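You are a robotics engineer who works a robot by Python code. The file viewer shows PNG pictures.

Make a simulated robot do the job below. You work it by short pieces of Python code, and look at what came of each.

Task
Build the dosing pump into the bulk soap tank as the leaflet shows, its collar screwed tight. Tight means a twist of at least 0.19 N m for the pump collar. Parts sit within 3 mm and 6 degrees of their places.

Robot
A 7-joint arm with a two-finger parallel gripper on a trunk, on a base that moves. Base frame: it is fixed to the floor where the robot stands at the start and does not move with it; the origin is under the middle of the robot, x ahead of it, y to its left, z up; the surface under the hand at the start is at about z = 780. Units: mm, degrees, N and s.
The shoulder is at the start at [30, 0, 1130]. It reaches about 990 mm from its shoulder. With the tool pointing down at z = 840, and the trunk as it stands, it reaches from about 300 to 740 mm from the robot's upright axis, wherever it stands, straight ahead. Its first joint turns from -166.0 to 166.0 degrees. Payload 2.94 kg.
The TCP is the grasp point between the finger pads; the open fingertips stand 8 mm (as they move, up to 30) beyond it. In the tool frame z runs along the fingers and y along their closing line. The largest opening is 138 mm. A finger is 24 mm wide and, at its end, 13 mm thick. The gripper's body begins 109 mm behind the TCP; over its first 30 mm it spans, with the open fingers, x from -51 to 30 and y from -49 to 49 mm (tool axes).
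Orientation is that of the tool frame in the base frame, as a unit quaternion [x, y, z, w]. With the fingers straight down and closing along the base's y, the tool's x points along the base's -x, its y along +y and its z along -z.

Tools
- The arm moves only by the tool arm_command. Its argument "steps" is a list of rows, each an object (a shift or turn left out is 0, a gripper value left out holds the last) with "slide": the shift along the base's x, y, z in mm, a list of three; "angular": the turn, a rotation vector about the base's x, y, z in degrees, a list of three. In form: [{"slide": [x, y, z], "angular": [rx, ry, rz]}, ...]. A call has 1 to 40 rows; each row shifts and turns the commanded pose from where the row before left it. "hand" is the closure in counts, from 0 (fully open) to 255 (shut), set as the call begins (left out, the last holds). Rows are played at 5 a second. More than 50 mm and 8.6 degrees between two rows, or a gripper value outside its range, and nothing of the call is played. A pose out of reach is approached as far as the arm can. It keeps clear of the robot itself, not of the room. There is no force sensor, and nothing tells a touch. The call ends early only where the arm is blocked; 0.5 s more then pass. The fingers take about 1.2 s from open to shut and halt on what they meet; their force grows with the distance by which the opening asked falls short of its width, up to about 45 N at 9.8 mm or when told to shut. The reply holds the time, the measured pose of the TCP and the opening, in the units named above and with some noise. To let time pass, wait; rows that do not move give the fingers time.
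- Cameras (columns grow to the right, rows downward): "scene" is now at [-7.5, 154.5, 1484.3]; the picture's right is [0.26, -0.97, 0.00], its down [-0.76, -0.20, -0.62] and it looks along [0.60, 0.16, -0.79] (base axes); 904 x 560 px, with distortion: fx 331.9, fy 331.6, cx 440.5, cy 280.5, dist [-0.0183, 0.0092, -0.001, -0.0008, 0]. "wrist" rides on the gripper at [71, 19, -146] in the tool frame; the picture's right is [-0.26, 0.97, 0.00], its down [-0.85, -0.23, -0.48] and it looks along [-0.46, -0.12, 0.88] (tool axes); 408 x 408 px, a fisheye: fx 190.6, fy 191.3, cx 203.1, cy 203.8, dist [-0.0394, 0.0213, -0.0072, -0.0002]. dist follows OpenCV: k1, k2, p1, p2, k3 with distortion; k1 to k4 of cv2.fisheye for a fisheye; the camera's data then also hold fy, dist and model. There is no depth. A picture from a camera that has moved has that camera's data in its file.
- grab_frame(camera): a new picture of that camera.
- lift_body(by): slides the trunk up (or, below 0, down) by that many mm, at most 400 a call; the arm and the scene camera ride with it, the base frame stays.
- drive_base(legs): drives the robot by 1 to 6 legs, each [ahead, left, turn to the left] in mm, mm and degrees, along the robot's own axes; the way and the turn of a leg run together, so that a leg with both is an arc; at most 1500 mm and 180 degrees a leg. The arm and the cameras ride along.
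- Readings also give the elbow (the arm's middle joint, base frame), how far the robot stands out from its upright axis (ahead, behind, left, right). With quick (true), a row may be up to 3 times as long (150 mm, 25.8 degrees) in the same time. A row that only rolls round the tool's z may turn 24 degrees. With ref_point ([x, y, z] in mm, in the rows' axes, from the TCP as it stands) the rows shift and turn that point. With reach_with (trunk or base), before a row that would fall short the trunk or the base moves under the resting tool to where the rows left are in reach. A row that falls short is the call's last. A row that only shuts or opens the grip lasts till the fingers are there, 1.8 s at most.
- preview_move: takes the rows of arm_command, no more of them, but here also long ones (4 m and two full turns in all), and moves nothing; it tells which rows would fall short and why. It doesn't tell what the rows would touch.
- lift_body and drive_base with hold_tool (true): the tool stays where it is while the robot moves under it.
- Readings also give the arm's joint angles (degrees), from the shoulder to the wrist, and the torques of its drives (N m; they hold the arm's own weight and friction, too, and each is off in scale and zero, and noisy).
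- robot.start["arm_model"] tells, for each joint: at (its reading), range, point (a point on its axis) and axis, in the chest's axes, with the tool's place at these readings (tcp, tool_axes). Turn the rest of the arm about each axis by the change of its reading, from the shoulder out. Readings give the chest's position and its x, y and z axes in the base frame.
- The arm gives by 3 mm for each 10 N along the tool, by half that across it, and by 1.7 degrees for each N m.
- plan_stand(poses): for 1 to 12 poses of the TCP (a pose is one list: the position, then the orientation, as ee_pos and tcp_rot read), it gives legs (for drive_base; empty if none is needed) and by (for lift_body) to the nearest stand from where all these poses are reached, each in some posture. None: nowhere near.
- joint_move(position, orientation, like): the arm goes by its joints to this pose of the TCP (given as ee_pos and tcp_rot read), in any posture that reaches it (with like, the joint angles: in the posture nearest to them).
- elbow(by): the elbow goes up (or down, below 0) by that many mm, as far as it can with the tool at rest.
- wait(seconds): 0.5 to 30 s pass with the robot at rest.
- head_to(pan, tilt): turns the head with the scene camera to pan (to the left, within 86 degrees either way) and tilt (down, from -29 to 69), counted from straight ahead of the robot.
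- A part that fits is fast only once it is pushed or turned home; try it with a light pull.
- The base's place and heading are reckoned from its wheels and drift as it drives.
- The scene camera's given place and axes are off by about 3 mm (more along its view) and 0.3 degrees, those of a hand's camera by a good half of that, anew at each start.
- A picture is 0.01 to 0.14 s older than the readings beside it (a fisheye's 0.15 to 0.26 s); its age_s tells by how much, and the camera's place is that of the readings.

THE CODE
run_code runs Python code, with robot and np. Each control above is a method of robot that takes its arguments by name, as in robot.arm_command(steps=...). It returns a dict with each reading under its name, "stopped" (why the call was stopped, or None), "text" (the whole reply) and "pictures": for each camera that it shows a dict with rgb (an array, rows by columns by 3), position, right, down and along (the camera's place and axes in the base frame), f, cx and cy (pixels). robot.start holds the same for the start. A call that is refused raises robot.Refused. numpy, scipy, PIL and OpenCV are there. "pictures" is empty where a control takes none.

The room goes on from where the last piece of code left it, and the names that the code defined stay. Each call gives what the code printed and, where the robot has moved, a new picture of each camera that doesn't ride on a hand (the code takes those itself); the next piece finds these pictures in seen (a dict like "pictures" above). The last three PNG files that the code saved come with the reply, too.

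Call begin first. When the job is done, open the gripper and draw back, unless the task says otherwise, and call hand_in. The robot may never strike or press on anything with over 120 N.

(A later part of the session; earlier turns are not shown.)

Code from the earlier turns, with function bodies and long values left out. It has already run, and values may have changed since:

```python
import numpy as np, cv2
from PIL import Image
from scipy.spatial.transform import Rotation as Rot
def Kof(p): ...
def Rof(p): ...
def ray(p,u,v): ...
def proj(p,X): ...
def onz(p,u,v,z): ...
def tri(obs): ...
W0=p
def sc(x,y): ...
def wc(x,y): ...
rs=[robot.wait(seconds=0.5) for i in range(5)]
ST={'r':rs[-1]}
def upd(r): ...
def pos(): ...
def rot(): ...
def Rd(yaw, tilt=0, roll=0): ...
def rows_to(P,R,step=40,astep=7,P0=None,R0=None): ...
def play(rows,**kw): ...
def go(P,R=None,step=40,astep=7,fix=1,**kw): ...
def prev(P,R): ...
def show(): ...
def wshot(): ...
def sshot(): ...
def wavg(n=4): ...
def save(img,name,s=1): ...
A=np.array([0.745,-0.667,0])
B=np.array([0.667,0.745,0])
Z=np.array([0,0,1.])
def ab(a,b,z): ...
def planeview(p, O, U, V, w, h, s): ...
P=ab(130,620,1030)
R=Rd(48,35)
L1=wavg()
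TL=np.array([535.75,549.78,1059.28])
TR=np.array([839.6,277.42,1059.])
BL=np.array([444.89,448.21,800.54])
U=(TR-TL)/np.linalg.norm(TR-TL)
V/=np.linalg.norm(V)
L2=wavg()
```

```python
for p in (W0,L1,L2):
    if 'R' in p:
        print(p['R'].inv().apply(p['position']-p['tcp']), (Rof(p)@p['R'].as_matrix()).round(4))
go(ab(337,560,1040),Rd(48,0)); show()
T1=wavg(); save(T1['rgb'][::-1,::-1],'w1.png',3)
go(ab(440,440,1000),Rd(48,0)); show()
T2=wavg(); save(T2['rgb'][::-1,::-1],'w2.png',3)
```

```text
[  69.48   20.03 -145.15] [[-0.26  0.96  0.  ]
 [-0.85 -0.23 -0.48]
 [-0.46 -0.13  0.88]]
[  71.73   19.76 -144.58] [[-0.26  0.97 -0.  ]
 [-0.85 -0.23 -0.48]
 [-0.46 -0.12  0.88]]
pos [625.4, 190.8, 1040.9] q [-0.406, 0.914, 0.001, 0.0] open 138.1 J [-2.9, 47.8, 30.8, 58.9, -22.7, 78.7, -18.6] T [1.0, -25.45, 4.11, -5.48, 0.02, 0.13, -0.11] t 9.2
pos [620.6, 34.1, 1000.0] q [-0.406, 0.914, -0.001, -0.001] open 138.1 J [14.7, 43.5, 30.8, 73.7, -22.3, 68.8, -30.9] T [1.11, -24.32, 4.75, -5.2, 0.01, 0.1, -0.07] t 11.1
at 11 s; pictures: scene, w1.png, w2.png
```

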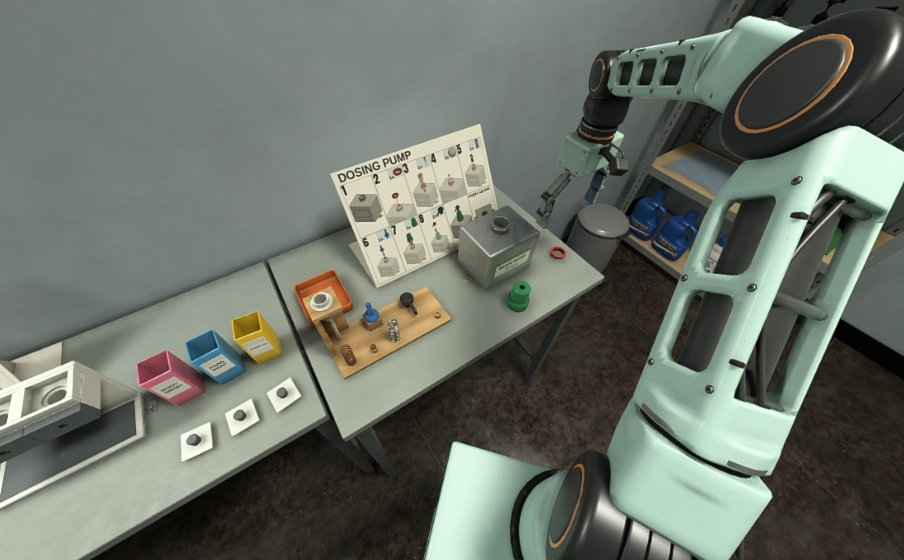

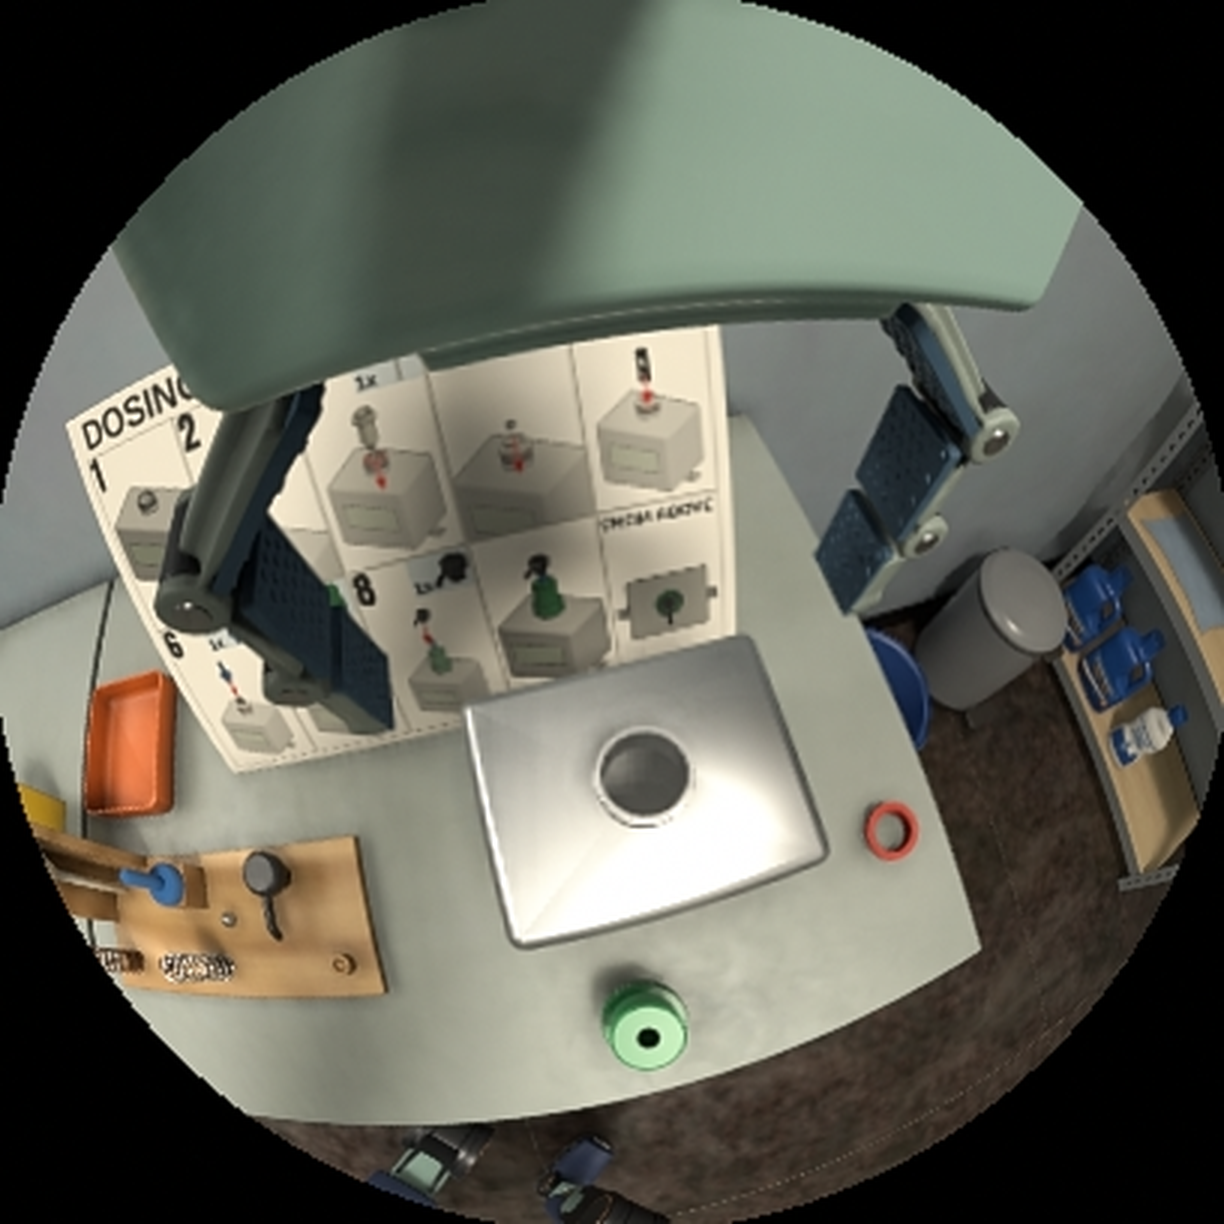

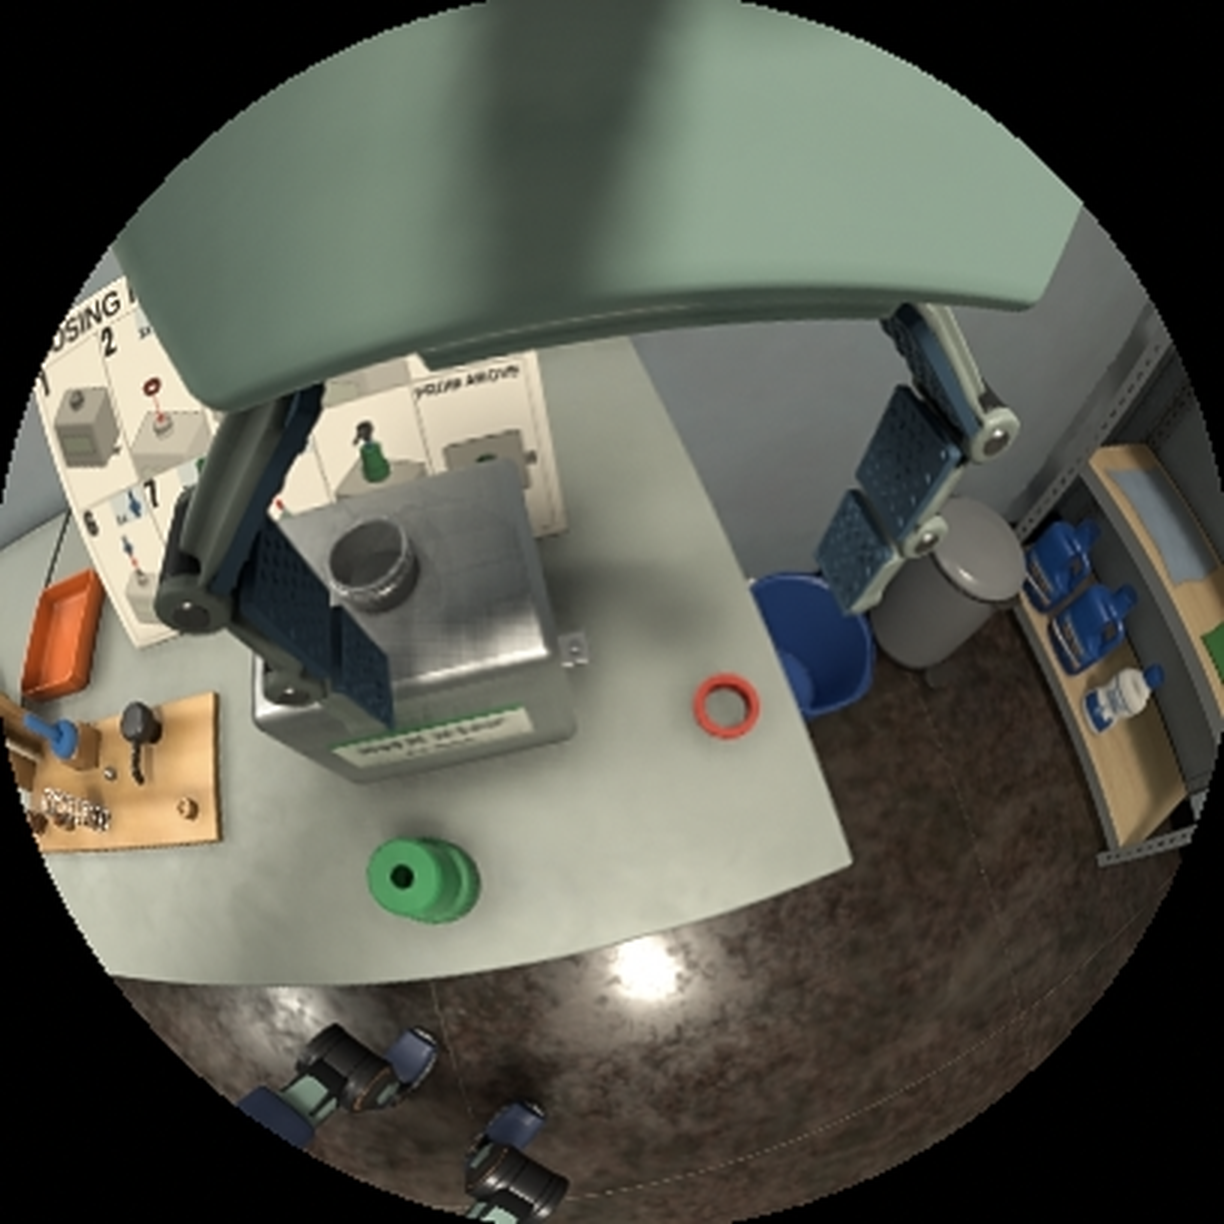

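```python
np.set_printoptions(precision=3,suppress=True,linewidth=150)
def rel(p): return p['R'].inv().apply(p['position']-p['tcp']), Rot.from_matrix(Rof(p)@p['R'].as_matrix()).as_rotvec(degrees=True)
for p in (L1,L2,T1,T2): print(rel(p))
for i in range(3):
    upd(robot.wait(seconds=0.5)); show(); print(rel(wshot()))
r=robot.arm_command(steps=[{'slide':[0,0,0]}]); print(r['pictures'].keys()); upd(r); show(); print(rel(wshot()))
r=robot.arm_command(steps=[{'slide':[0,0,10]}]); upd(r); show(); print(rel(wshot()))
upd(robot.wait(seconds=0.5)); show(); print(rel(wshot()))
print(r['text'])
```

```text
(array([  69.48 ,   20.03 , -145.152]), array([  19.827,   25.998, -102.757]))
(array([  71.731,   19.756, -144.583]), array([  20.014,   26.128, -102.736]))
(array([  69.172,   18.927, -143.922]), array([  19.878,   25.869, -102.634]))
(array([  70.452,   19.97 , -146.435]), array([  19.828,   25.92 , -102.642]))
pos [620.7, 34.2, 1000.1] q [-0.406, 0.914, -0.001, -0.001] open 138.1 J [14.7, 43.5, 30.8, 73.6, -22.3, 68.8, -30.9] T [1.09, -24.08, 4.26, -4.86, -0.02, 0.08, -0.11] t 11.6
(array([  70.31 ,   19.963, -146.435]), array([  19.803,   25.923, -102.65 ]))
pos [620.7, 34.3, 1000.1] q [-0.406, 0.914, -0.001, -0.001] open 138.1 J [14.7, 43.5, 30.8, 73.6, -22.3, 68.8, -30.9] T [1.23, -24.24, 4.53, -5.2, -0.03, 0.05, -0.08] t 12.1
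(array([  70.452,   19.97 , -146.435]), array([  19.807,   25.923, -102.649]))
pos [620.7, 34.3, 1000.1] q [-0.406, 0.914, -0.001, -0.001] open 138.1 J [14.7, 43.5, 30.8, 73.6, -22.3, 68.8, -30.9] T [1.31, -24.24, 4.33, -4.96, -0.02, 0.04, -0.1] t 12.6
(array([  70.452,   19.97 , -146.435]), array([  19.807,   25.924, -102.647]))
dict_keys([])
pos [620.7, 34.2, 1000.1] q [-0.406, 0.914, -0.001, -0.001] open 138.1 J [14.7, 43.5, 30.8, 73.6, -22.3, 68.8, -30.9] T [1.06, -24.38, 4.41, -4.95, -0.01, 0.07, -0.1] t 12.9
(array([  70.377,   20.037, -146.435]), array([  19.807,   25.923, -102.649]))
pos [619.7, 35.9, 1009.6] q [-0.407, 0.913, -0.001, -0.001] open 138.1 J [14.7, 42.9, 30.9, 73.0, -22.0, 69.9, -31.0] T [1.15, -23.71, 4.38, -5.02, -0.07, 0.16, -0.06] t 13.6
(array([  69.683,   17.57 , -145.034]), array([  19.91 ,   25.989, -102.84 ]))
pos [619.7, 35.8, 1009.7] q [-0.407, 0.913, -0.001, -0.002] open 138.1 J [14.6, 43.0, 30.9, 72.9, -22.0, 70.0, -31.1] T [1.14, -23.8, 4.29, -5.25, -0.03, 0.07, -0.07] t 14.1
(array([  69.807,   17.68 , -144.993]), array([  19.971,   26.061, -102.827]))
clock: 13.6
ee_pos: [619.7, 35.9, 1009.6]
tcp_rot: [-0.407, 0.913, -0.001, -0.001]
opening: 138.1
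joint angles: [14.7, 42.9, 30.9, 73.0, -22.0, 69.9, -31.0]
joint torques: [1.15, -23.71, 4.38, -5.02, -0.07, 0.16, -0.06]
elbow: [291.7, -50.9, 1374.4]
joints allow a turn about the tool's z of: [240.0, -160.0]
trunk travel left (down, up): [-350.0, 104.0]
robot x, y, heading: [-1.7, -1.9, -0.3]
stands out: [694.0, 283.0, 283.0, 283.0]
chest position: [-0.1, -0.2, 1130.2]
chest axes: [[1.0, 0.0, -0.0001], [0.0, 1.0, 0.0], [0.0001, 0.0, 1.0]]
head pan, tilt: [15.1, 51.9]
at 14 s; pictures: scene
```

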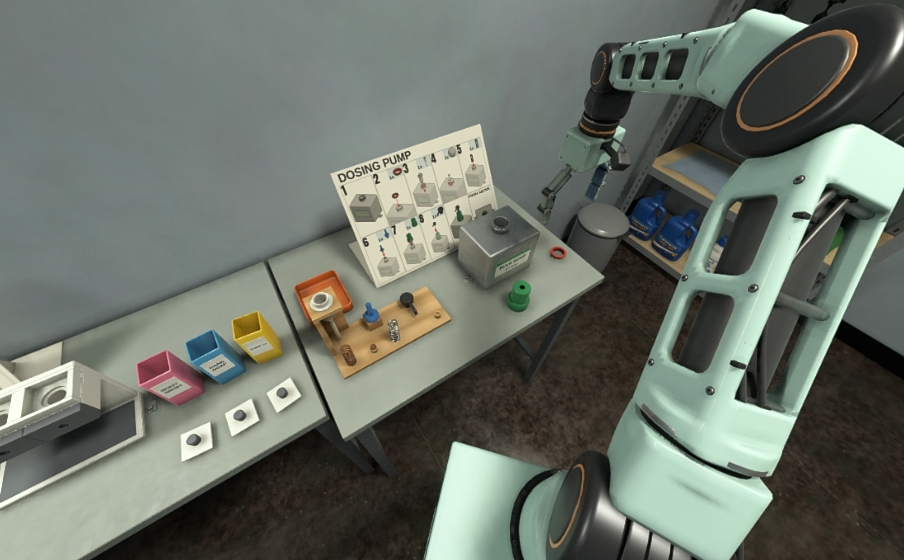

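```python
def redc(p):
    im=p['rgb'].astype(float); m=np.clip((im[...,0]-im[...,1]-20)/60,0,1)
    return m
def ringpx(p,X,rad=16):
    m=redc(p); u,v=proj(p,X); yy,xx=np.mgrid[:408,:408]; w=m*((xx-u)**2+(yy-v)**2<rad**2)
    return np.array([(w*xx).sum(),(w*yy).sum()])/w.sum()
RG=np.array([698,1,790.])
log=[]
for d in [(0,0,-10),(0,0,10),(0,0,-10),(0,0,10),(10,0,0),(-10,0,0),(10,0,0),(-10,0,0),(0,10,0),(0,-10,0),(0,1,0),(0,-1,0),(0,0.3,0),(0,-0.3,0)]:
    upd(robot.arm_command(steps=[{'slide':list(d)}])); upd(robot.wait(seconds=0.5))
    p=wavg(2); c=ringpx(p,RG)
    print(d,pos(),ST['r']['tcp_rot'],p['position'],c,onz(p,*c,790))
```

```text
(0, 0, -10) [ 620.8   35.8 1001.4] [-0.407, 0.913, -0.001, -0.002] [ 559.8   -4.8 1146.3] [165.15 172.17] [702.602  -3.325 790.   ]
(0, 0, 10) [ 621.2   35.3 1012. ] [-0.407, 0.913, -0.001, -0.002] [ 559.7   -4.1 1157.6] [166.118 170.276] [701.719  -3.452 790.   ]
(0, 0, -10) [ 621.    35.7 1001.1] [-0.407, 0.913, -0.001, -0.002] [ 559.7   -3.1 1146.5] [165.095 171.989] [701.175  -2.048 790.   ]
(0, 0, 10) [ 621.    34.7 1012.2] [-0.407, 0.913, -0.001, -0.002] [ 559.7   -3.3 1158. ] [166.121 170.281] [702.447  -2.88  790.   ]
(10, 0, 0) [ 632.    34.2 1011.1] [-0.407, 0.913, -0.001, -0.002] [ 570.    -5.1 1156.9] [168.997 166.475] [701.94   -3.133 790.   ]
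(-10, 0, 0) [ 621.    34.3 1010.9] [-0.407, 0.913, -0.001, -0.002] [ 559.8   -3.4 1156.1] [166.328 170.482] [701.333  -2.117 790.   ]
(10, 0, 0) [ 629.9   36.2 1011.1] [-0.407, 0.913, -0.001, -0.002] [ 569.4   -4.9 1157.3] [168.968 166.605] [701.291  -2.657 790.   ]
(-10, 0, 0) [ 621.1   34.5 1010.9] [-0.407, 0.913, -0.001, -0.002] [ 559.9   -2.6 1155.1] [166.051 170.465] [701.168  -1.707 790.   ]
(0, 10, 0) [ 621.8   44.9 1010.4] [-0.407, 0.913, -0.001, -0.002] [ 559.7    5.5 1155.6] [162.086 168.26 ] [701.542  -3.712 790.   ]
(0, -10, 0) [ 619.5   34.4 1010.7] [-0.407, 0.913, -0.001, -0.002] [ 559.    -4.8 1156.2] [165.851 170.754] [701.426  -3.976 790.   ]
(0, 1, 0) [ 621.2   36.6 1009.5] [-0.407, 0.913, -0.001, -0.002] [ 559.    -2.8 1155.8] [165.723 170.279] [701.26   -2.533 790.   ]
(0, -1, 0) [ 621.2   36.  1012.7] [-0.407, 0.913, -0.001, -0.002] [ 560.9   -3.7 1155.6] [166.013 170.327] [702.743  -3.014 790.   ]
(0, 0.3, 0) [ 621.2   36.  1012.8] [-0.407, 0.913, -0.001, -0.002] [ 560.9   -3.6 1155.6] [165.98 170.31] [702.759  -3.    790.   ]
(0, -0.3, 0) [ 621.2   36.  1012.7] [-0.407, 0.913, -0.001, -0.002] [ 560.9   -3.6 1155.6] [165.985 170.323] [702.787  -2.977 790.   ]
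at 28 s; pictures: scene
```

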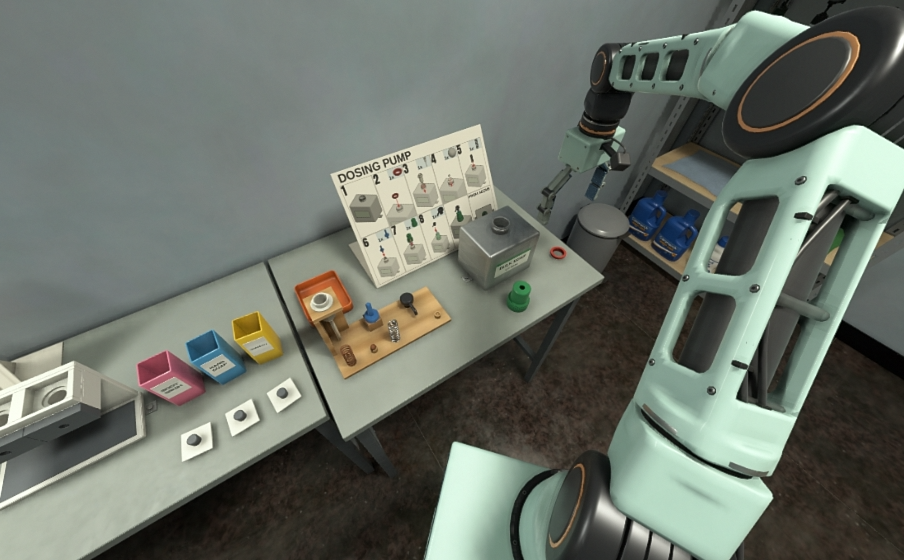

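```python
CMD={'P':np.array([621.0,35.1,1011.2]),'R':Rot.from_quat([-0.4068,0.9134,-0.001,-0.0016])}
RES=[]
def play(rows,**kw):
    for i in range(0,len(rows),40):
        ch=rows[i:i+40]
        r=upd(robot.arm_command(steps=ch,**kw))
        for row in ch:
            CMD['P']=CMD['P']+np.array(row.get('slide',[0,0,0]),float)
            CMD['R']=Rot.from_rotvec(row.get('angular',[0,0,0]),degrees=True)*CMD['R']
        if r.get('stopped'): print(r['text']); break
    return r
def go(P=None,R=None,step=40,astep=7,**kw):
    R=CMD['R'] if R is None else R; P=CMD['P'] if P is None else np.array(P,float)
    r=play(rows_to(P,R,step,astep,CMD['P'],CMD['R']),**kw)
    RES.append(np.r_[CMD['P'],pos()-CMD['P'],(rot()*CMD['R'].inv()).as_rotvec(degrees=True)])
    return r
def prev(P,R): print(robot.preview_move(steps=rows_to(P,R,100,20,CMD['P'],CMD['R']))['text'])
def show():
    r=ST['r']; print('cmd',CMD['P'].round(1),'err',(pos()-CMD['P']).round(1),(rot()*CMD['R'].inv()).as_rotvec(degrees=True).round(2),'open',r['opening'],'J',r['joint angles'],'T',r['joint torques'],'t',r['clock'])
def wshot():
    p=robot.grab_frame(camera='wrist')['pictures']['wrist']; p=dict(p); p['tcp']=pos(); p['R']=rot(); p['cP']=CMD['P'].copy(); p['cR']=CMD['R']; p['J']=ST['r']['joint angles']; p['gpos']=np.array(p['position']); p['gR']=Rof(p); return p
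def look(n=3):
    upd(robot.wait(seconds=0.5)); return wavg(n)
CAL=[]
for a,b,z,yaw,tilt in [(440,440,1000,48,0),(420,450,1000,0,0),(420,450,1000,-45,0),(420,450,1000,-90,0),(380,420,1000,-60,0),(380,420,1000,0,0),(380,420,1000,90,0),(400,420,1000,135,0),(400,440,1000,90,0),(380,420,1000,48,15),(400,420,1000,48,-15)]:
    t=robot.preview_move(steps=rows_to(ab(a,b,z),Rd(yaw,tilt),100,20,CMD['P'],CMD['R']))['text']
    if 'every row is in reach' not in t: print('skip',a,b,z,yaw,t); continue
    go(ab(a,b,z),Rd(yaw,tilt)); CAL.append(look()); show()
def mosaic(ims,n,name,s=1):
    h,w=ims[0].shape[:2]; m=int(np.ceil(len(ims)/n)); M=np.zeros((m*h,n*w,3),np.uint8)
    for i,im in enumerate(ims): M[i//n*h:(i//n+1)*h,i%n*w:(i%n+1)*w]=im
    save(M,name,s)
mosaic([p['rgb'][::-1,::-1] for p in CAL],4,'m.png')
```

```text
cmd [ 621.3   34.3 1000. ] err [ 0.2 -1.3 -0.7] [-0.2   0.16  0.05] open 138.1 J [15.1, 43.7, 31.3, 73.8, -22.9, 68.7, -30.6] T [1.28, -24.38, 4.43, -5.01, -0.03, 0.09, -0.09] t 29.4
cmd [ 613.    55.1 1000. ] err [ 0.5 -0.9  0.2] [-0.46  0.11  0.11] open 138.1 J [7.9, 40.9, 22.0, 75.5, -16.0, 66.8, 15.6] T [1.25, -23.56, 3.23, -5.3, 0.0, 0.07, -0.14] t 31.6
cmd [ 613.    55.1 1000. ] err [-0.5  0.2  0.4] [-0.23  0.34  0.33] open 138.1 J [1.7, 39.9, 11.7, 75.1, -8.4, 66.3, 55.5] T [1.13, -24.0, 2.23, -5.27, -0.03, 0.06, -0.14] t 33.9
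cmd [ 613.    55.1 1000. ] err [-0.7 -0.1 -0.5] [-0.    0.32  0.16] open 138.1 J [-4.4, 39.3, 1.5, 75.3, -0.8, 65.7, 95.7] T [1.13, -24.26, 0.75, -5.34, -0.04, 0.06, -0.14] t 36.2
cmd [ 563.2   59.4 1000. ] err [ 0.5 -0.3  1. ] [-0.18  0.37  0.25] open 138.1 J [0.3, 32.0, 9.4, 88.5, -5.9, 60.4, 70.5] T [1.07, -21.44, 1.56, -5.09, -0.01, 0.12, -0.07] t 38.0
cmd [ 563.2   59.4 1000. ] err [1.  0.9 0.3] [-0.46 -0.11  0.23] open 138.1 J [8.4, 32.9, 21.2, 88.9, -13.5, 60.6, 16.2] T [1.21, -21.64, 2.79, -5.2, -0.05, 0.05, -0.06] t 40.7
cmd [ 563.2   59.4 1000. ] err [1.2 1.5 0. ] [ 0.   -0.16 -0.16] open 138.1 J [21.8, 37.7, 41.5, 88.8, -26.9, 63.7, -64.1] T [1.04, -21.34, 5.17, -4.75, -0.03, 0.06, -0.05] t 44.2
cmd [ 578.1   46.1 1000. ] err [-0.5  1.1  0.2] [0.   0.   0.23] open 138.1 J [27.7, 43.4, 51.0, 85.4, -35.1, 68.1, -106.3] T [1.2, -21.51, 6.69, -4.31, -0.04, 0.09, -0.06] t 46.7
cmd [ 591.5   61.  1000. ] err [ 1.1 -0.7 -1.4] [-0.    0.16  0.32] open 138.1 J [19.2, 41.7, 40.2, 81.5, -27.8, 66.8, -65.5] T [1.15, -22.49, 5.38, -4.64, -0.07, 0.05, -0.1] t 49.1
cmd [ 563.2   59.4 1000. ] err [-0.1  0.2 -0.4] [-0.32 -0.11 -0.18] open 138.1 J [29.0, 30.0, 39.2, 101.4, -12.4, 43.8, -35.2] T [1.24, -18.24, 4.58, -4.77, 0.11, -0.2, -0.09] t 51.4
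cmd [ 578.1   46.1 1000. ] err [-1.2  0.3  1. ] [-0.36 -0.32 -0.08] open 138.1 J [5.9, 45.0, 27.0, 71.3, -27.3, 81.7, -24.4] T [1.39, -25.22, 3.87, -4.57, -0.16, 0.31, -0.09] t 53.3
at 53 s; pictures: scene, m.png
```

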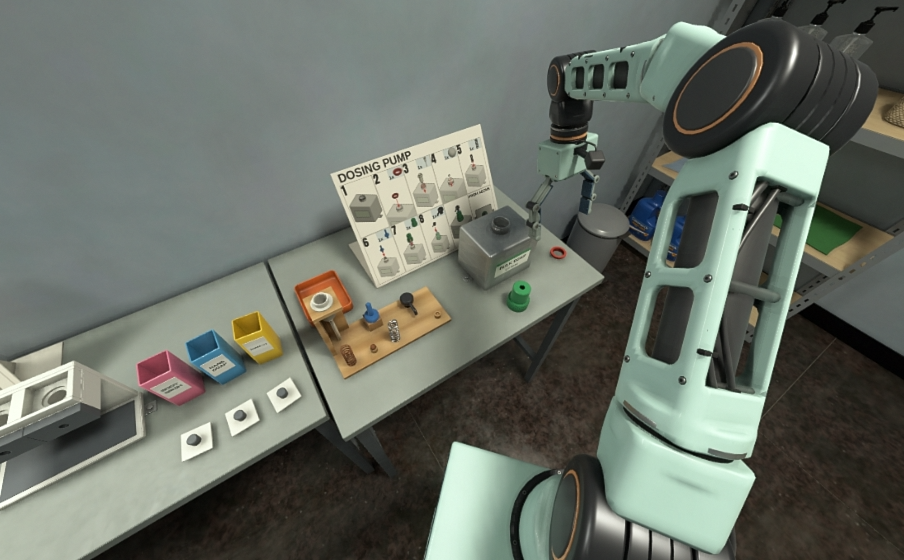

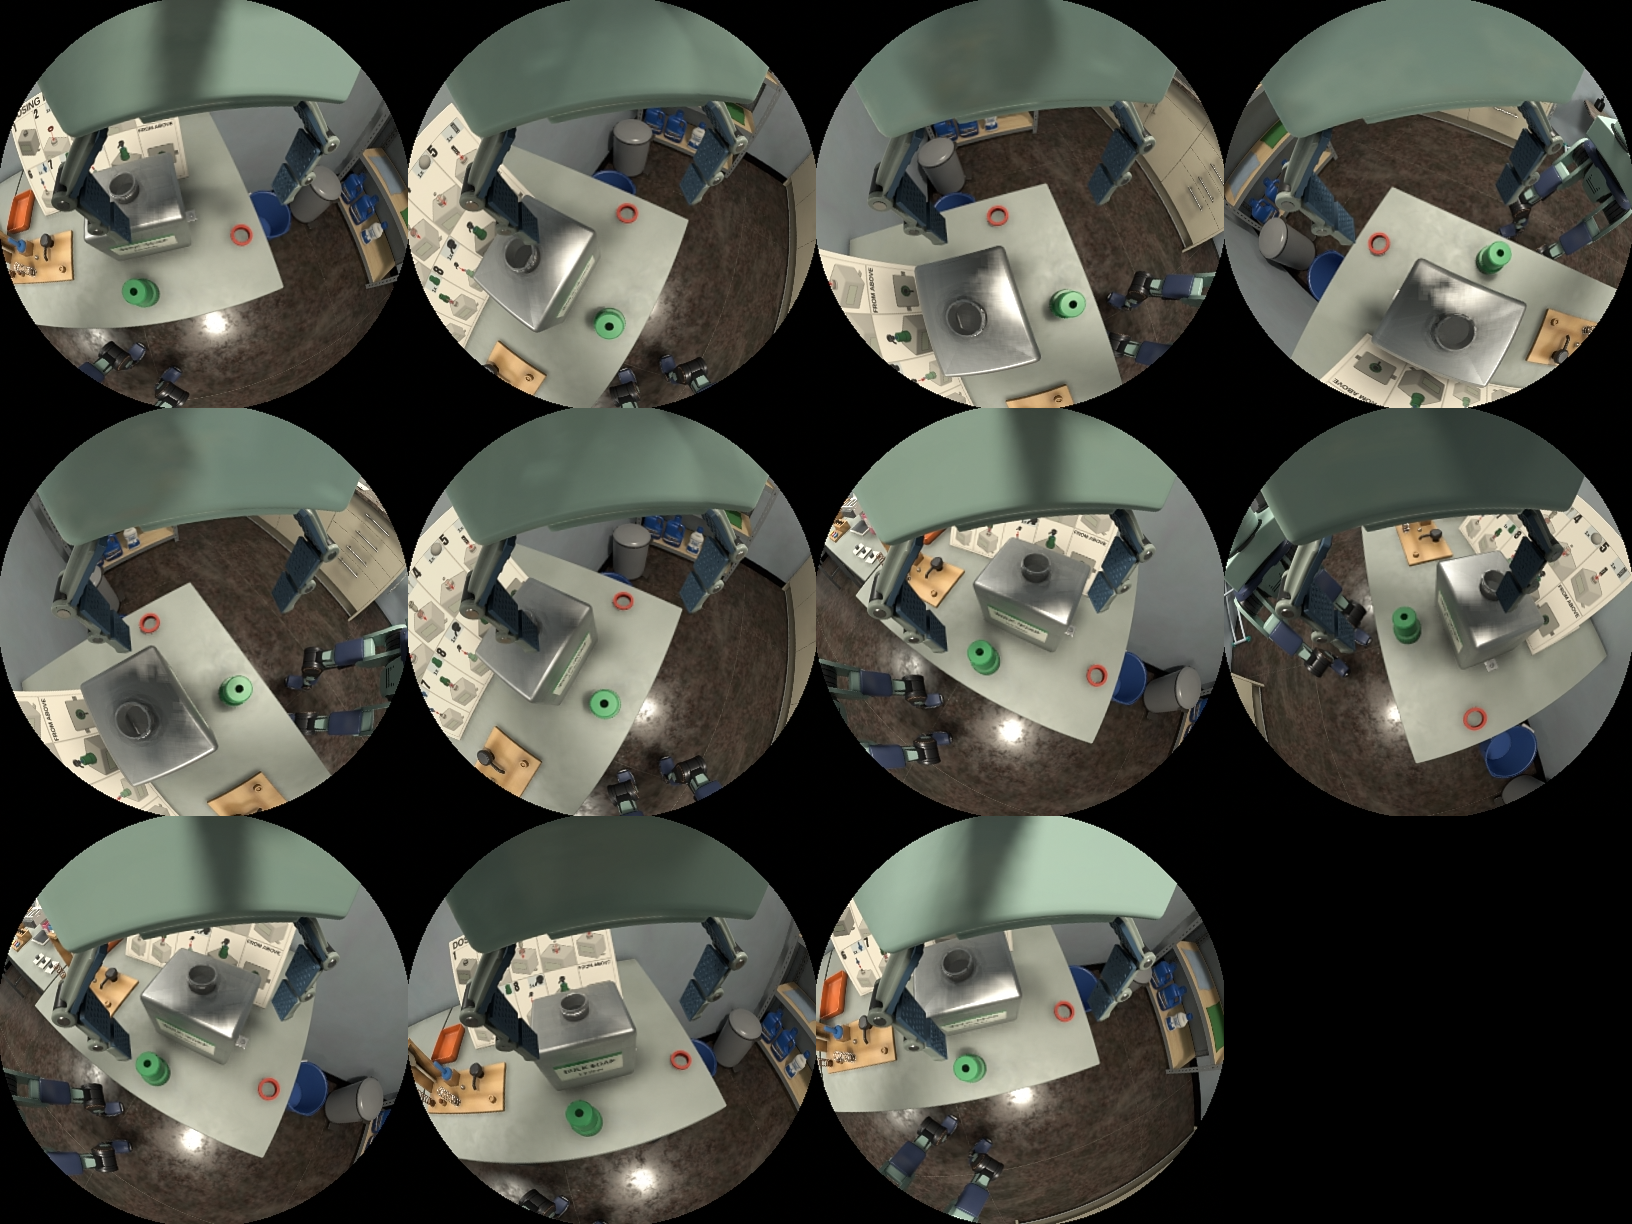

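```python
from scipy.optimize import least_squares
from scipy import ndimage as ndi
def topview(p,C,half,s=4,yaw=48):
    # orthophoto on the horizontal plane through C; right = table 'a', up = table 'b'
    c,sn=np.cos(np.radians(yaw)),np.sin(np.radians(yaw)); Uu=np.array([sn,-c,0]); Vv=-np.array([c,sn,0])
    C=np.array(C,float); O=C-half*Uu-half*Vv
    im=planeview(p,O,Uu,Vv,2*half,2*half,s)
    return im,(lambda x,y:O+(x+.5)/s*Uu+(y+.5)/s*Vv)
def ringobs(p,C):
    im,f=topview(p,C,35,4); im=im.astype(float); m=(im[...,0]-im[...,1])/(im.sum(2)/3+10)
    th=0.45*np.percentile(m[m>0.25],60)
    b=ndi.binary_fill_holes(m>th); l,n=ndi.label(b); k=np.argmax(np.bincount(l.ravel())[1:])+1; b=l==k
    y,x=ndi.center_of_mass(b); return proj(p,f(x,y)),2*np.sqrt(b.sum()/np.pi)/4
def holeobs(p,C):
    im,f=topview(p,C,12,6); g=im[...,1].astype(float); hi=np.median(g); lo=np.percentile(g,2)
    b=g<(hi+lo)/2; l,n=ndi.label(b); 
    k=l[np.unravel_index(np.argmin(ndi.gaussian_filter(g,6)),g.shape)]; b=l==k
    y,x=ndi.center_of_mass(b); return proj(p,f(x,y)),2*np.sqrt(b.sum()/np.pi)/6
GC=np.array([495.8,92.8,857.])
RG=np.array([701.5,-3,787.])
for it in range(2):
    oR=[ringobs(p,RG) for p in CAL]; oG=[holeobs(p,GC) for p in CAL]
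    RG,e1=tri([(p,*o[0]) for p,o in zip(CAL,oR)]); GC,e2=tri([(p,*o[0]) for p,o in zip(CAL,oG)])
print(RG,np.array(e1).T,[round(o[1],1) for o in oR]); print(GC,np.array(e2).T,[round(o[1],1) for o in oG])
rl=np.array([np.r_[rel(p)] for p in CAL]); print(rl.mean(0),rl.std(0))
print(np.array([p['R'].inv().apply(p['gpos']-p['cP']) for p in CAL]).std(0), np.array([p['tcp']-p['cP'] for p in CAL]).std(0))
```

```text
[702.042  -1.678 787.761] [[ 1.09  0.73  0.88  1.76  1.2   0.81  1.42  1.51  0.78  1.38  1.25]
 [-0.32  0.73  1.26  1.18  0.79  0.14 -0.86 -0.95 -0.93  0.4  -0.81]] [np.float64(46.2), np.float64(46.4), np.float64(46.5), np.float64(46.4), np.float64(46.8), np.float64(46.8), np.float64(46.4), np.float64(45.9), np.float64(46.0), np.float64(46.9), np.float64(46.5)]
[500.273  90.475 848.189] [[ 0.93  0.66  1.3   2.41  1.63  0.92  1.63  1.29  1.24  1.68  1.45]
 [-0.02  0.72  1.2   0.67  0.6  -0.05 -0.58 -0.58 -0.43  0.88 -0.74]] [np.float64(12.7), np.float64(12.9), np.float64(12.7), np.float64(12.7), np.float64(12.4), np.float64(12.7), np.float64(12.4), np.float64(12.5), np.float64(12.7), np.float64(12.6), np.float64(12.7)]
[  70.585   19.534 -145.094   19.848   26.073 -102.744] [0.848 0.893 0.606 0.074 0.087 0.078]
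[0.756 0.614 0.729] [0.773 0.819 0.687]
at 53 s; pictures: none, as the robot has not moved
```

```python
go(ab(400,420,1000),Rd(48))
for P,yaw in [((500.3,90.5,930),48),((500.3,90.5,930),100),((500.3,90.5,930),138),((500.3,90.5,930),0),((500.3,90.5,930),-42)]:
    pass
# half-close the hand so that it stays well clear of the tank
go(hand=130); upd(robot.wait(seconds=1)); show()
go((500.3,90.5,990))
for P,yaw in [((500.3,90.5,900),48),((500.3,90.5,900),90),((500.3,90.5,900),138),((500.3,90.5,900),0),((500.3,90.5,900),-42)]:
    go(P,Rd(yaw)); CAL.append(look()); show()
go((500.3,90.5,1000),Rd(48))
mosaic([p['rgb'][::-1,::-1] for p in CAL[-5:]],3,'m.png',1.3)
```

```text
cmd [ 578.1   46.1 1000. ] err [-1.2  0.2  0.9] [-0.33 -0.4  -0.1 ] open 67.3 J [16.4, 36.7, 31.6, 85.8, -21.0, 63.0, -28.2] T [1.12, -21.84, 4.22, -4.88, -0.02, 0.06, -0.12] t 56.3
cmd [500.3  90.5 900. ] err [ 0.2  1.3 -0.7] [-0.22 -0.35 -0.1 ] open 67.6 J [12.1, 36.3, 29.9, 106.6, -25.8, 43.6, -15.9] T [1.28, -20.48, 4.06, -3.59, -0.05, 0.05, -0.1] t 58.9
cmd [500.3  90.5 900. ] err [ 0.3  0.1 -1. ] [ 0.08 -0.57  0.08] open 67.4 J [19.3, 39.0, 39.2, 106.7, -33.8, 45.9, -52.2] T [1.28, -19.53, 5.06, -3.45, -0.03, 0.05, -0.05] t 60.9
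cmd [500.3  90.5 900. ] err [-0.2  0.1 -0.4] [ 0.28 -0.23  0.06] open 67.4 J [26.9, 43.9, 50.3, 106.5, -43.5, 50.6, -93.1] T [1.03, -19.3, 6.48, -3.37, -0.01, 0.07, -0.07] t 63.2
cmd [500.3  90.5 900. ] err [1.  0.4 0.3] [-0.23 -0.    0.11] open 67.0 J [3.0, 34.1, 17.9, 106.2, -15.3, 42.0, 23.4] T [1.16, -20.62, 2.69, -3.81, -0.05, 0.08, -0.1] t 68.1
cmd [500.3  90.5 900. ] err [ 0.4 -0.7  0.3] [-0.21  0.08 -0.09] open 67.6 J [-4.2, 33.2, 8.5, 106.0, -7.2, 41.4, 58.7] T [1.25, -20.44, 1.78, -4.21, -0.01, 0.04, -0.1] t 70.4
at 73 s; pictures: scene, m.png
```

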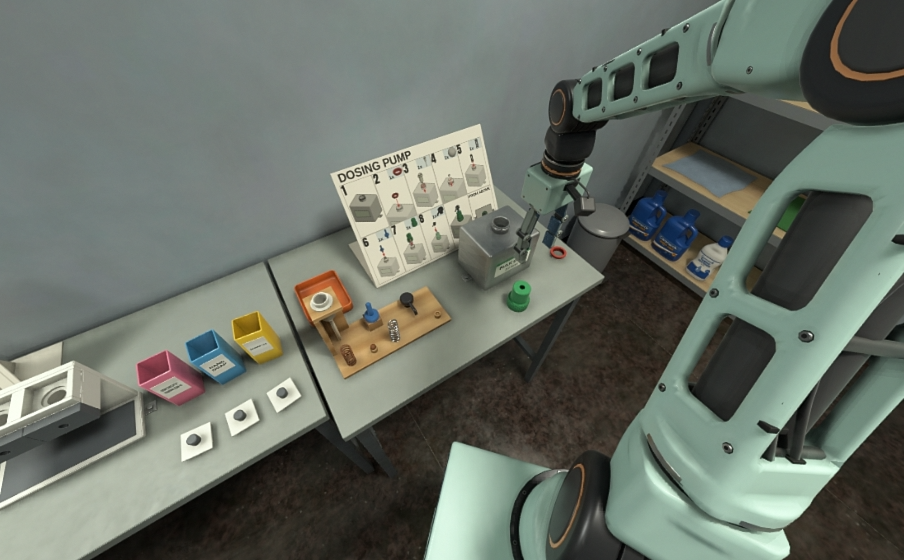

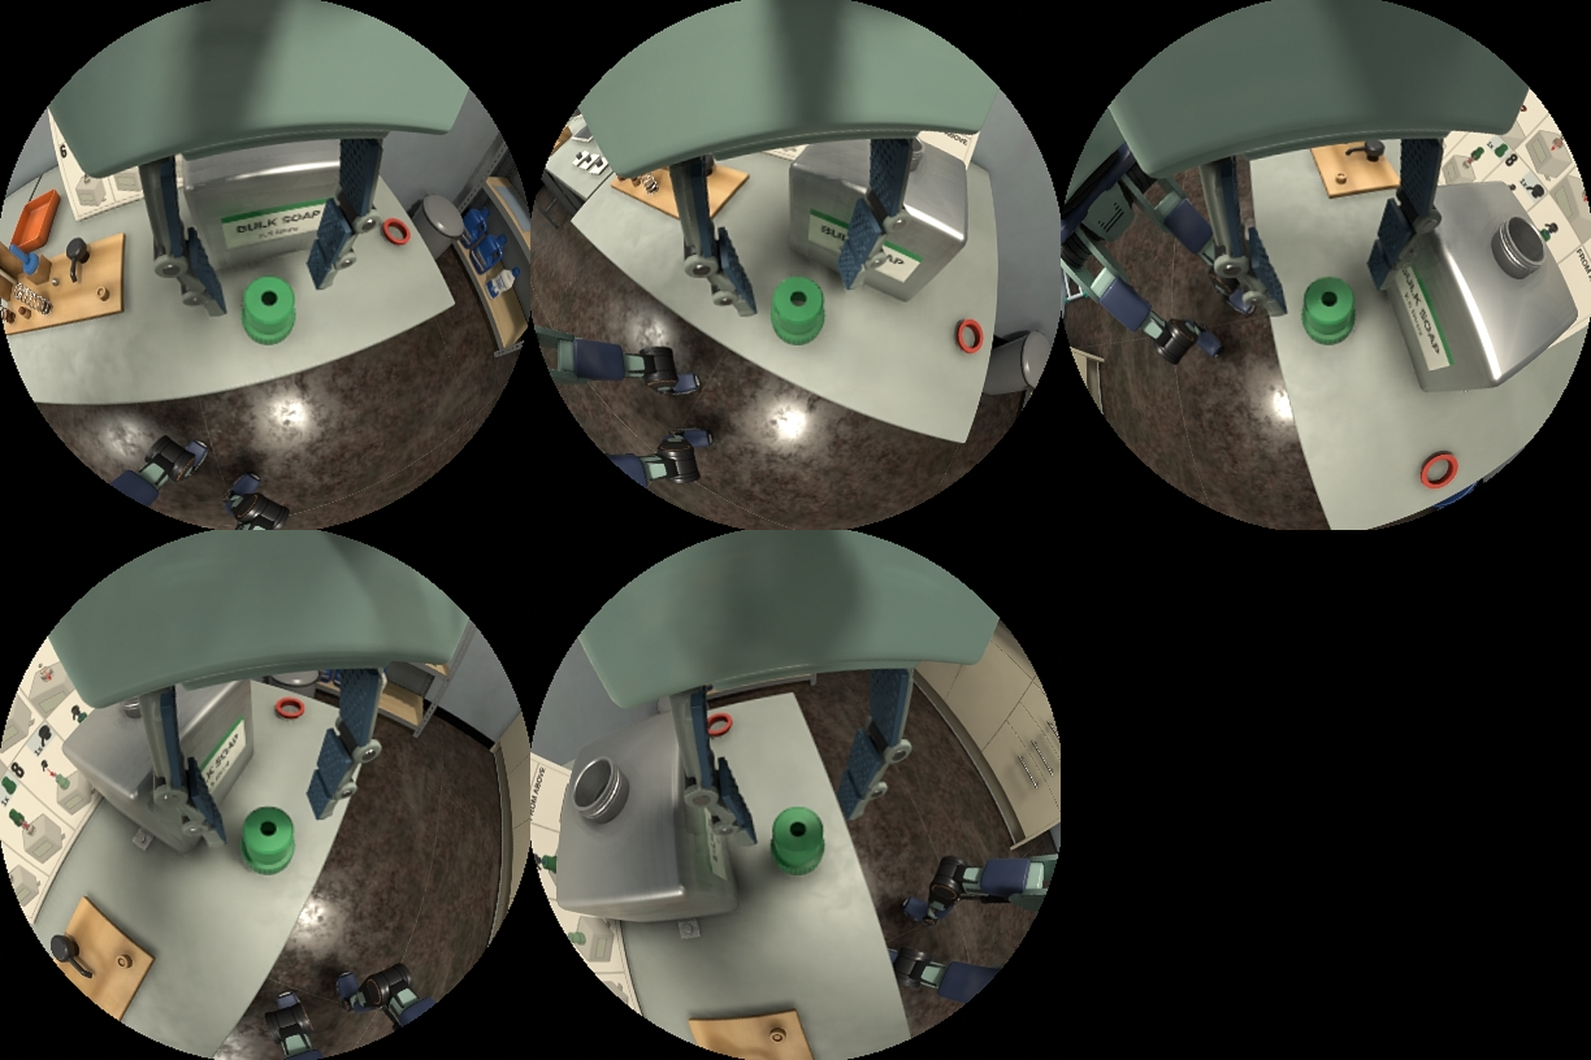

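```python
rl=np.array([np.r_[rel(p)] for p in CAL]); 
C0=rl[:,:3].mean(0); M0=Rot.from_rotvec(rl[:,3:].mean(0),degrees=True)   # given mount: cam = M0 * tool^-1
print(C0,M0.as_matrix())
def fuse(p):
    Rc=Rot.from_matrix(p['gR'].T)*M0
    R=Rot.concatenate([Rc,p['R']]).mean(weights=[0.6,0.4])
    P=0.6*p['cP']+0.2*p['tcp']+0.2*(p['gpos']-R.apply(C0))
    return P,R
MNT={'c':C0.copy(),'M':M0}
def setcam(p,c=None,M=None,dP=0):
    P,R=fuse(p); c=MNT['c'] if c is None else c; M=MNT['M'] if M is None else M
    q=dict(p); q['position']=P+dP+R.apply(c); m=(M*R.inv()).as_matrix(); q['right'],q['down'],q['along']=m; q['fP']=P+dP; q['fR']=R
    return q
oR=[ringobs(p,RG)[0] if i!=15 else None for i,p in enumerate(CAL)]; oG=[holeobs(p,GC)[0] for p in CAL]
def res(x):
    c=C0+x[:3]; M=Rot.from_rotvec(x[3:6],degrees=True)*M0; out=[x[:3]/2,x[3:6]/0.3]
    for i,p in enumerate(CAL):
        dP=x[12+3*i:15+3*i]; q=setcam(p,c,M,dP); out.append(dP/0.4)
        if oR[i] is not None: out.append((proj(q,x[6:9])-oR[i])/0.25)
        out.append((proj(q,x[9:12])-oG[i])/0.25)
    return np.concatenate(out)
x0=np.r_[np.zeros(6),RG,GC,np.zeros(3*len(CAL))]
sol=least_squares(res,x0); print(sol.x[:12],2*sol.cost,len(sol.fun)-len(x0)); cov=np.linalg.inv(sol.jac.T@sol.jac); print(np.sqrt(np.diag(cov))[:12])
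print(sol.x[12:].reshape(-1,3).T)
```

```text
[  70.711   19.531 -145.078] [[-0.262  0.965  0.001]
 [-0.849 -0.23  -0.476]
 [-0.459 -0.125  0.88 ]]
[ -1.357   0.872   2.235   0.022  -0.249  -0.014 700.485   0.237 789.472 500.871  90.742 849.652] 16.305744826360378 56
[0.625 0.533 1.173 0.109 0.1   0.115 0.414 0.389 1.352 0.212 0.208 1.276]
[[-0.13   0.098 -0.019 -0.047 -0.073 -0.056 -0.197  0.187  0.285  0.121 -0.069 -0.245  0.109  0.137 -0.16   0.059]
 [-0.062 -0.35  -0.132  0.033 -0.119  0.121  0.27   0.043  0.     0.34   0.038  0.289 -0.192 -0.312  0.191 -0.158]
 [-0.092  0.1    0.052 -0.059  0.02   0.013  0.017  0.017 -0.027  0.066 -0.034 -0.166 -0.049  0.187 -0.107  0.062]]
at 73 s; pictures: none, as the robot has not moved
```

```python
MNT['c']=C0+sol.x[:3]; MNT['M']=Rot.from_rotvec(sol.x[3:6],degrees=True)*M0
RG=sol.x[6:9].copy(); GC=sol.x[9:12].copy()
def look(n=3):
    upd(robot.wait(seconds=0.5)); return setcam(wavg(n))
go(ab(200,450,1030),Rd(48),hand=0)
go(ab(60,500,1020),Rd(48)); B1=look(); show()
go(ab(60,520,930),Rd(48)); B2=look(); show()
save(B1['rgb'][::-1,::-1],'w1.png',3); save(B2['rgb'][::-1,::-1],'w2.png',3)
```

```text
cmd [ 378.2  332.5 1020. ] err [-0.3  0.5 -2.3] [-0.42 -0.19  0.05] open 137.9 J [-15.4, 26.3, 36.8, 100.2, -18.3, 59.7, 10.7] T [1.34, -18.44, 3.74, -4.59, 0.01, -0.03, -0.11] t 76.2
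cmd [391.5 347.4 930. ] err [ 1.  -1.8 -1. ] [-0.42 -0.19  0.05] open 137.9 J [-18.9, 36.8, 33.4, 100.5, -25.8, 50.5, 15.8] T [1.2, -20.97, 4.49, -3.87, 0.01, 0.04, -0.09] t 77.8
at 78 s; pictures: scene, w1.png, w2.png
```

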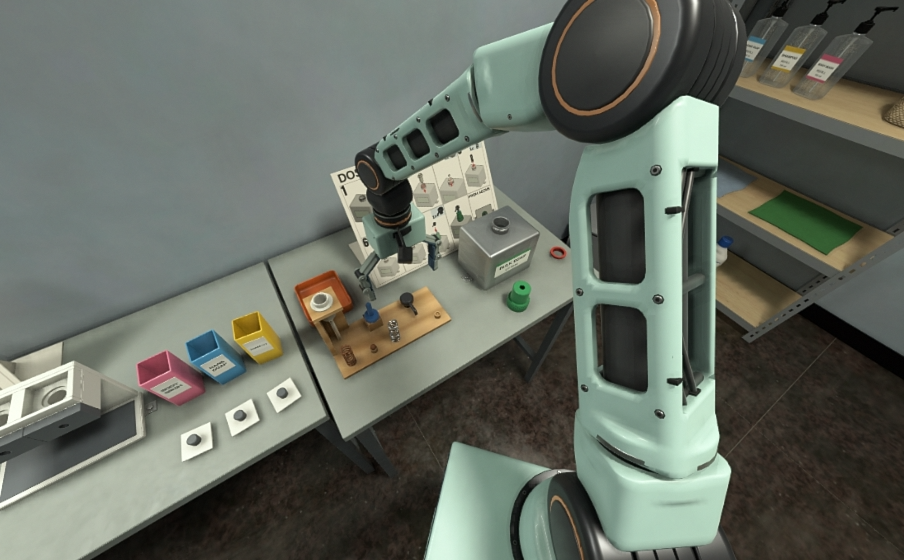

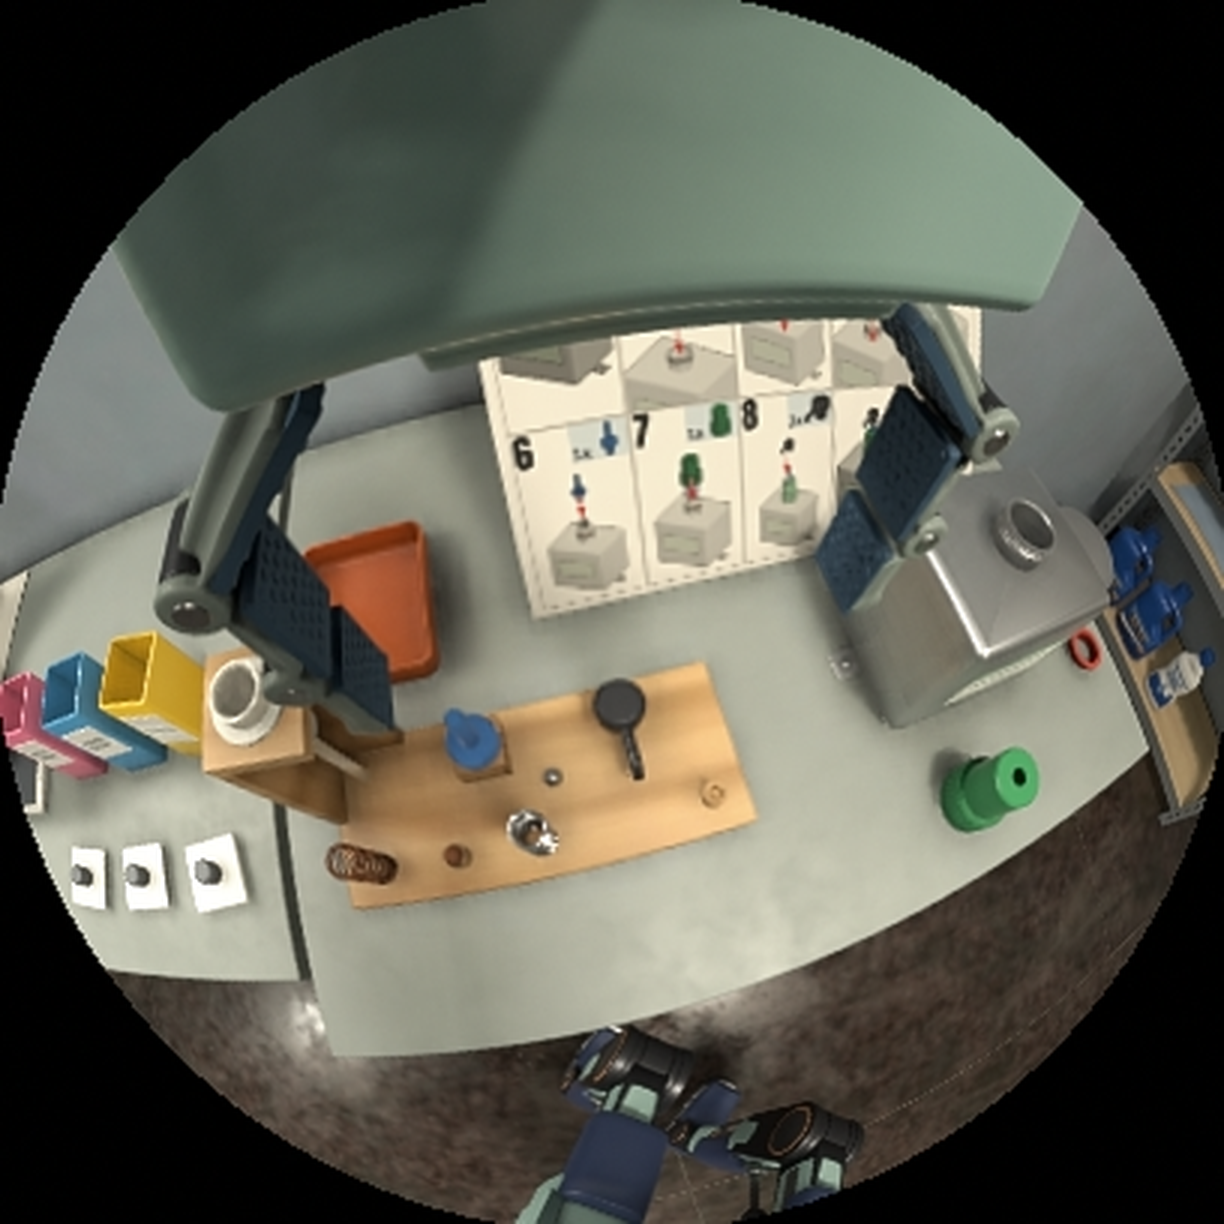

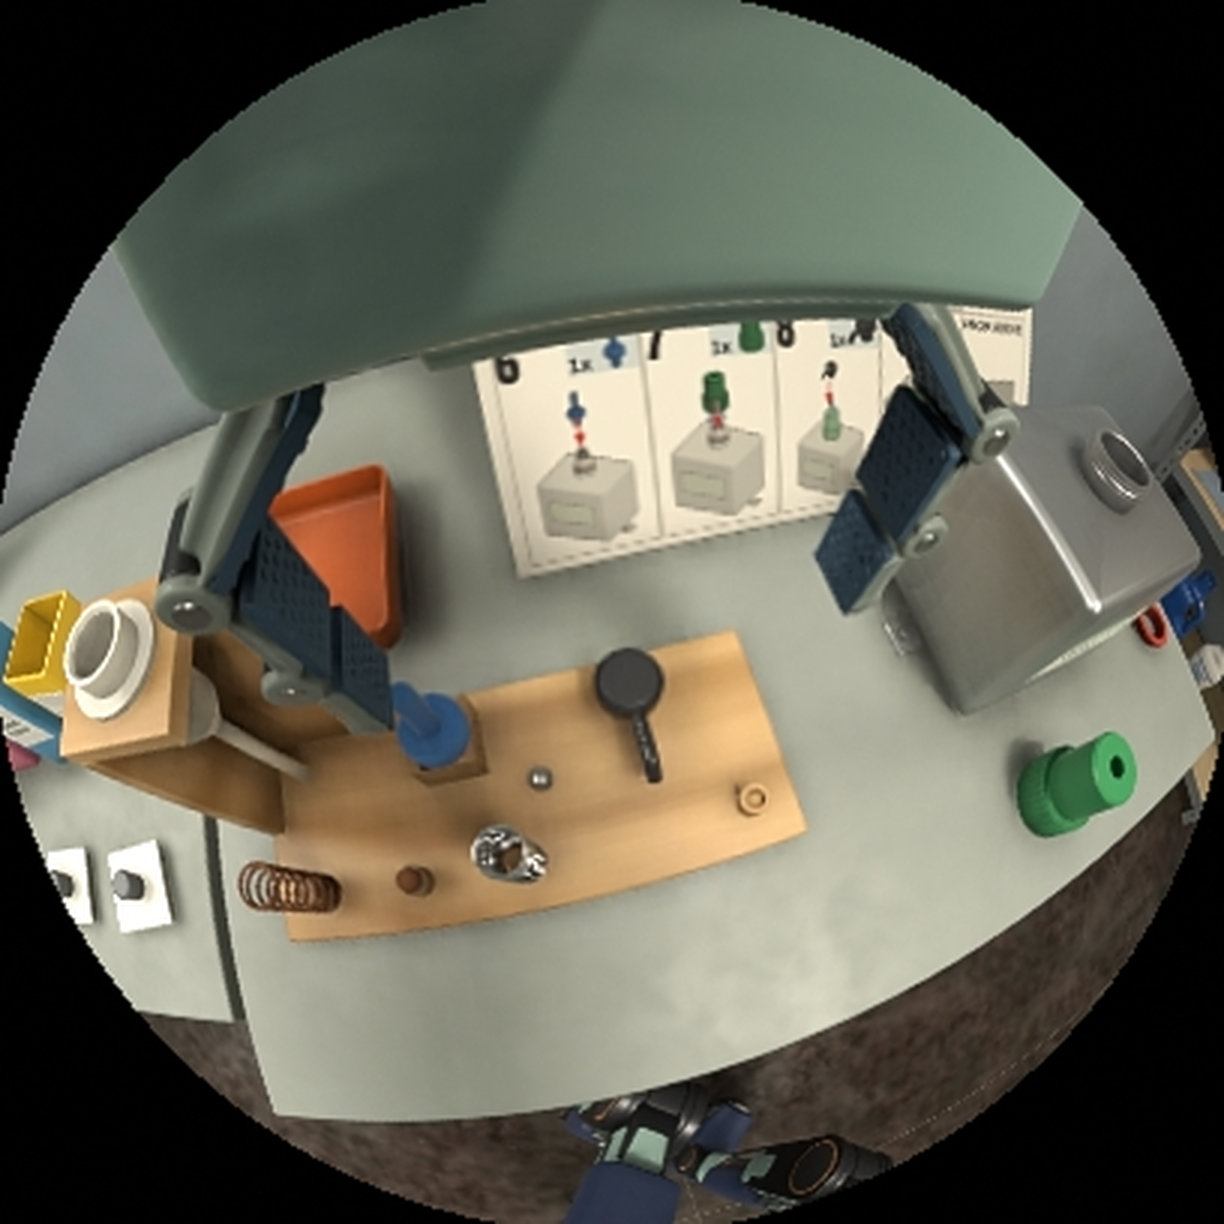

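```python
go(ab(60,500,1000))
prev(ab(20,400,900),Rd(48,35))
go(ab(40,400,980),Rd(48,20))
go(ab(20,410,900),Rd(48,35)); B3=look(); show()
save(B3['rgb'][::-1,::-1],'w1.png',3)
```

```text
would fall short: row 2 (row 2: joint 4 at its end (1 is at the shoulder); short by 26.0 mm and 6.0 degrees; the last pose is in reach with the trunk moved by -200.0 mm; with reach_with the robot looks for a place from which the rows are in reach)
cmd [288.4 292.1 900. ] err [  5.  -10.6  45.1] [-6.52  5.27 -0.12] open 137.9 J [-41.6, 6.3, 5.4, 146.6, -41.4, 0.7, 40.0] T [1.31, -10.91, 0.69, -3.41, -0.04, -0.47, -0.12] t 81.4
at 81 s; pictures: scene, w1.png
```

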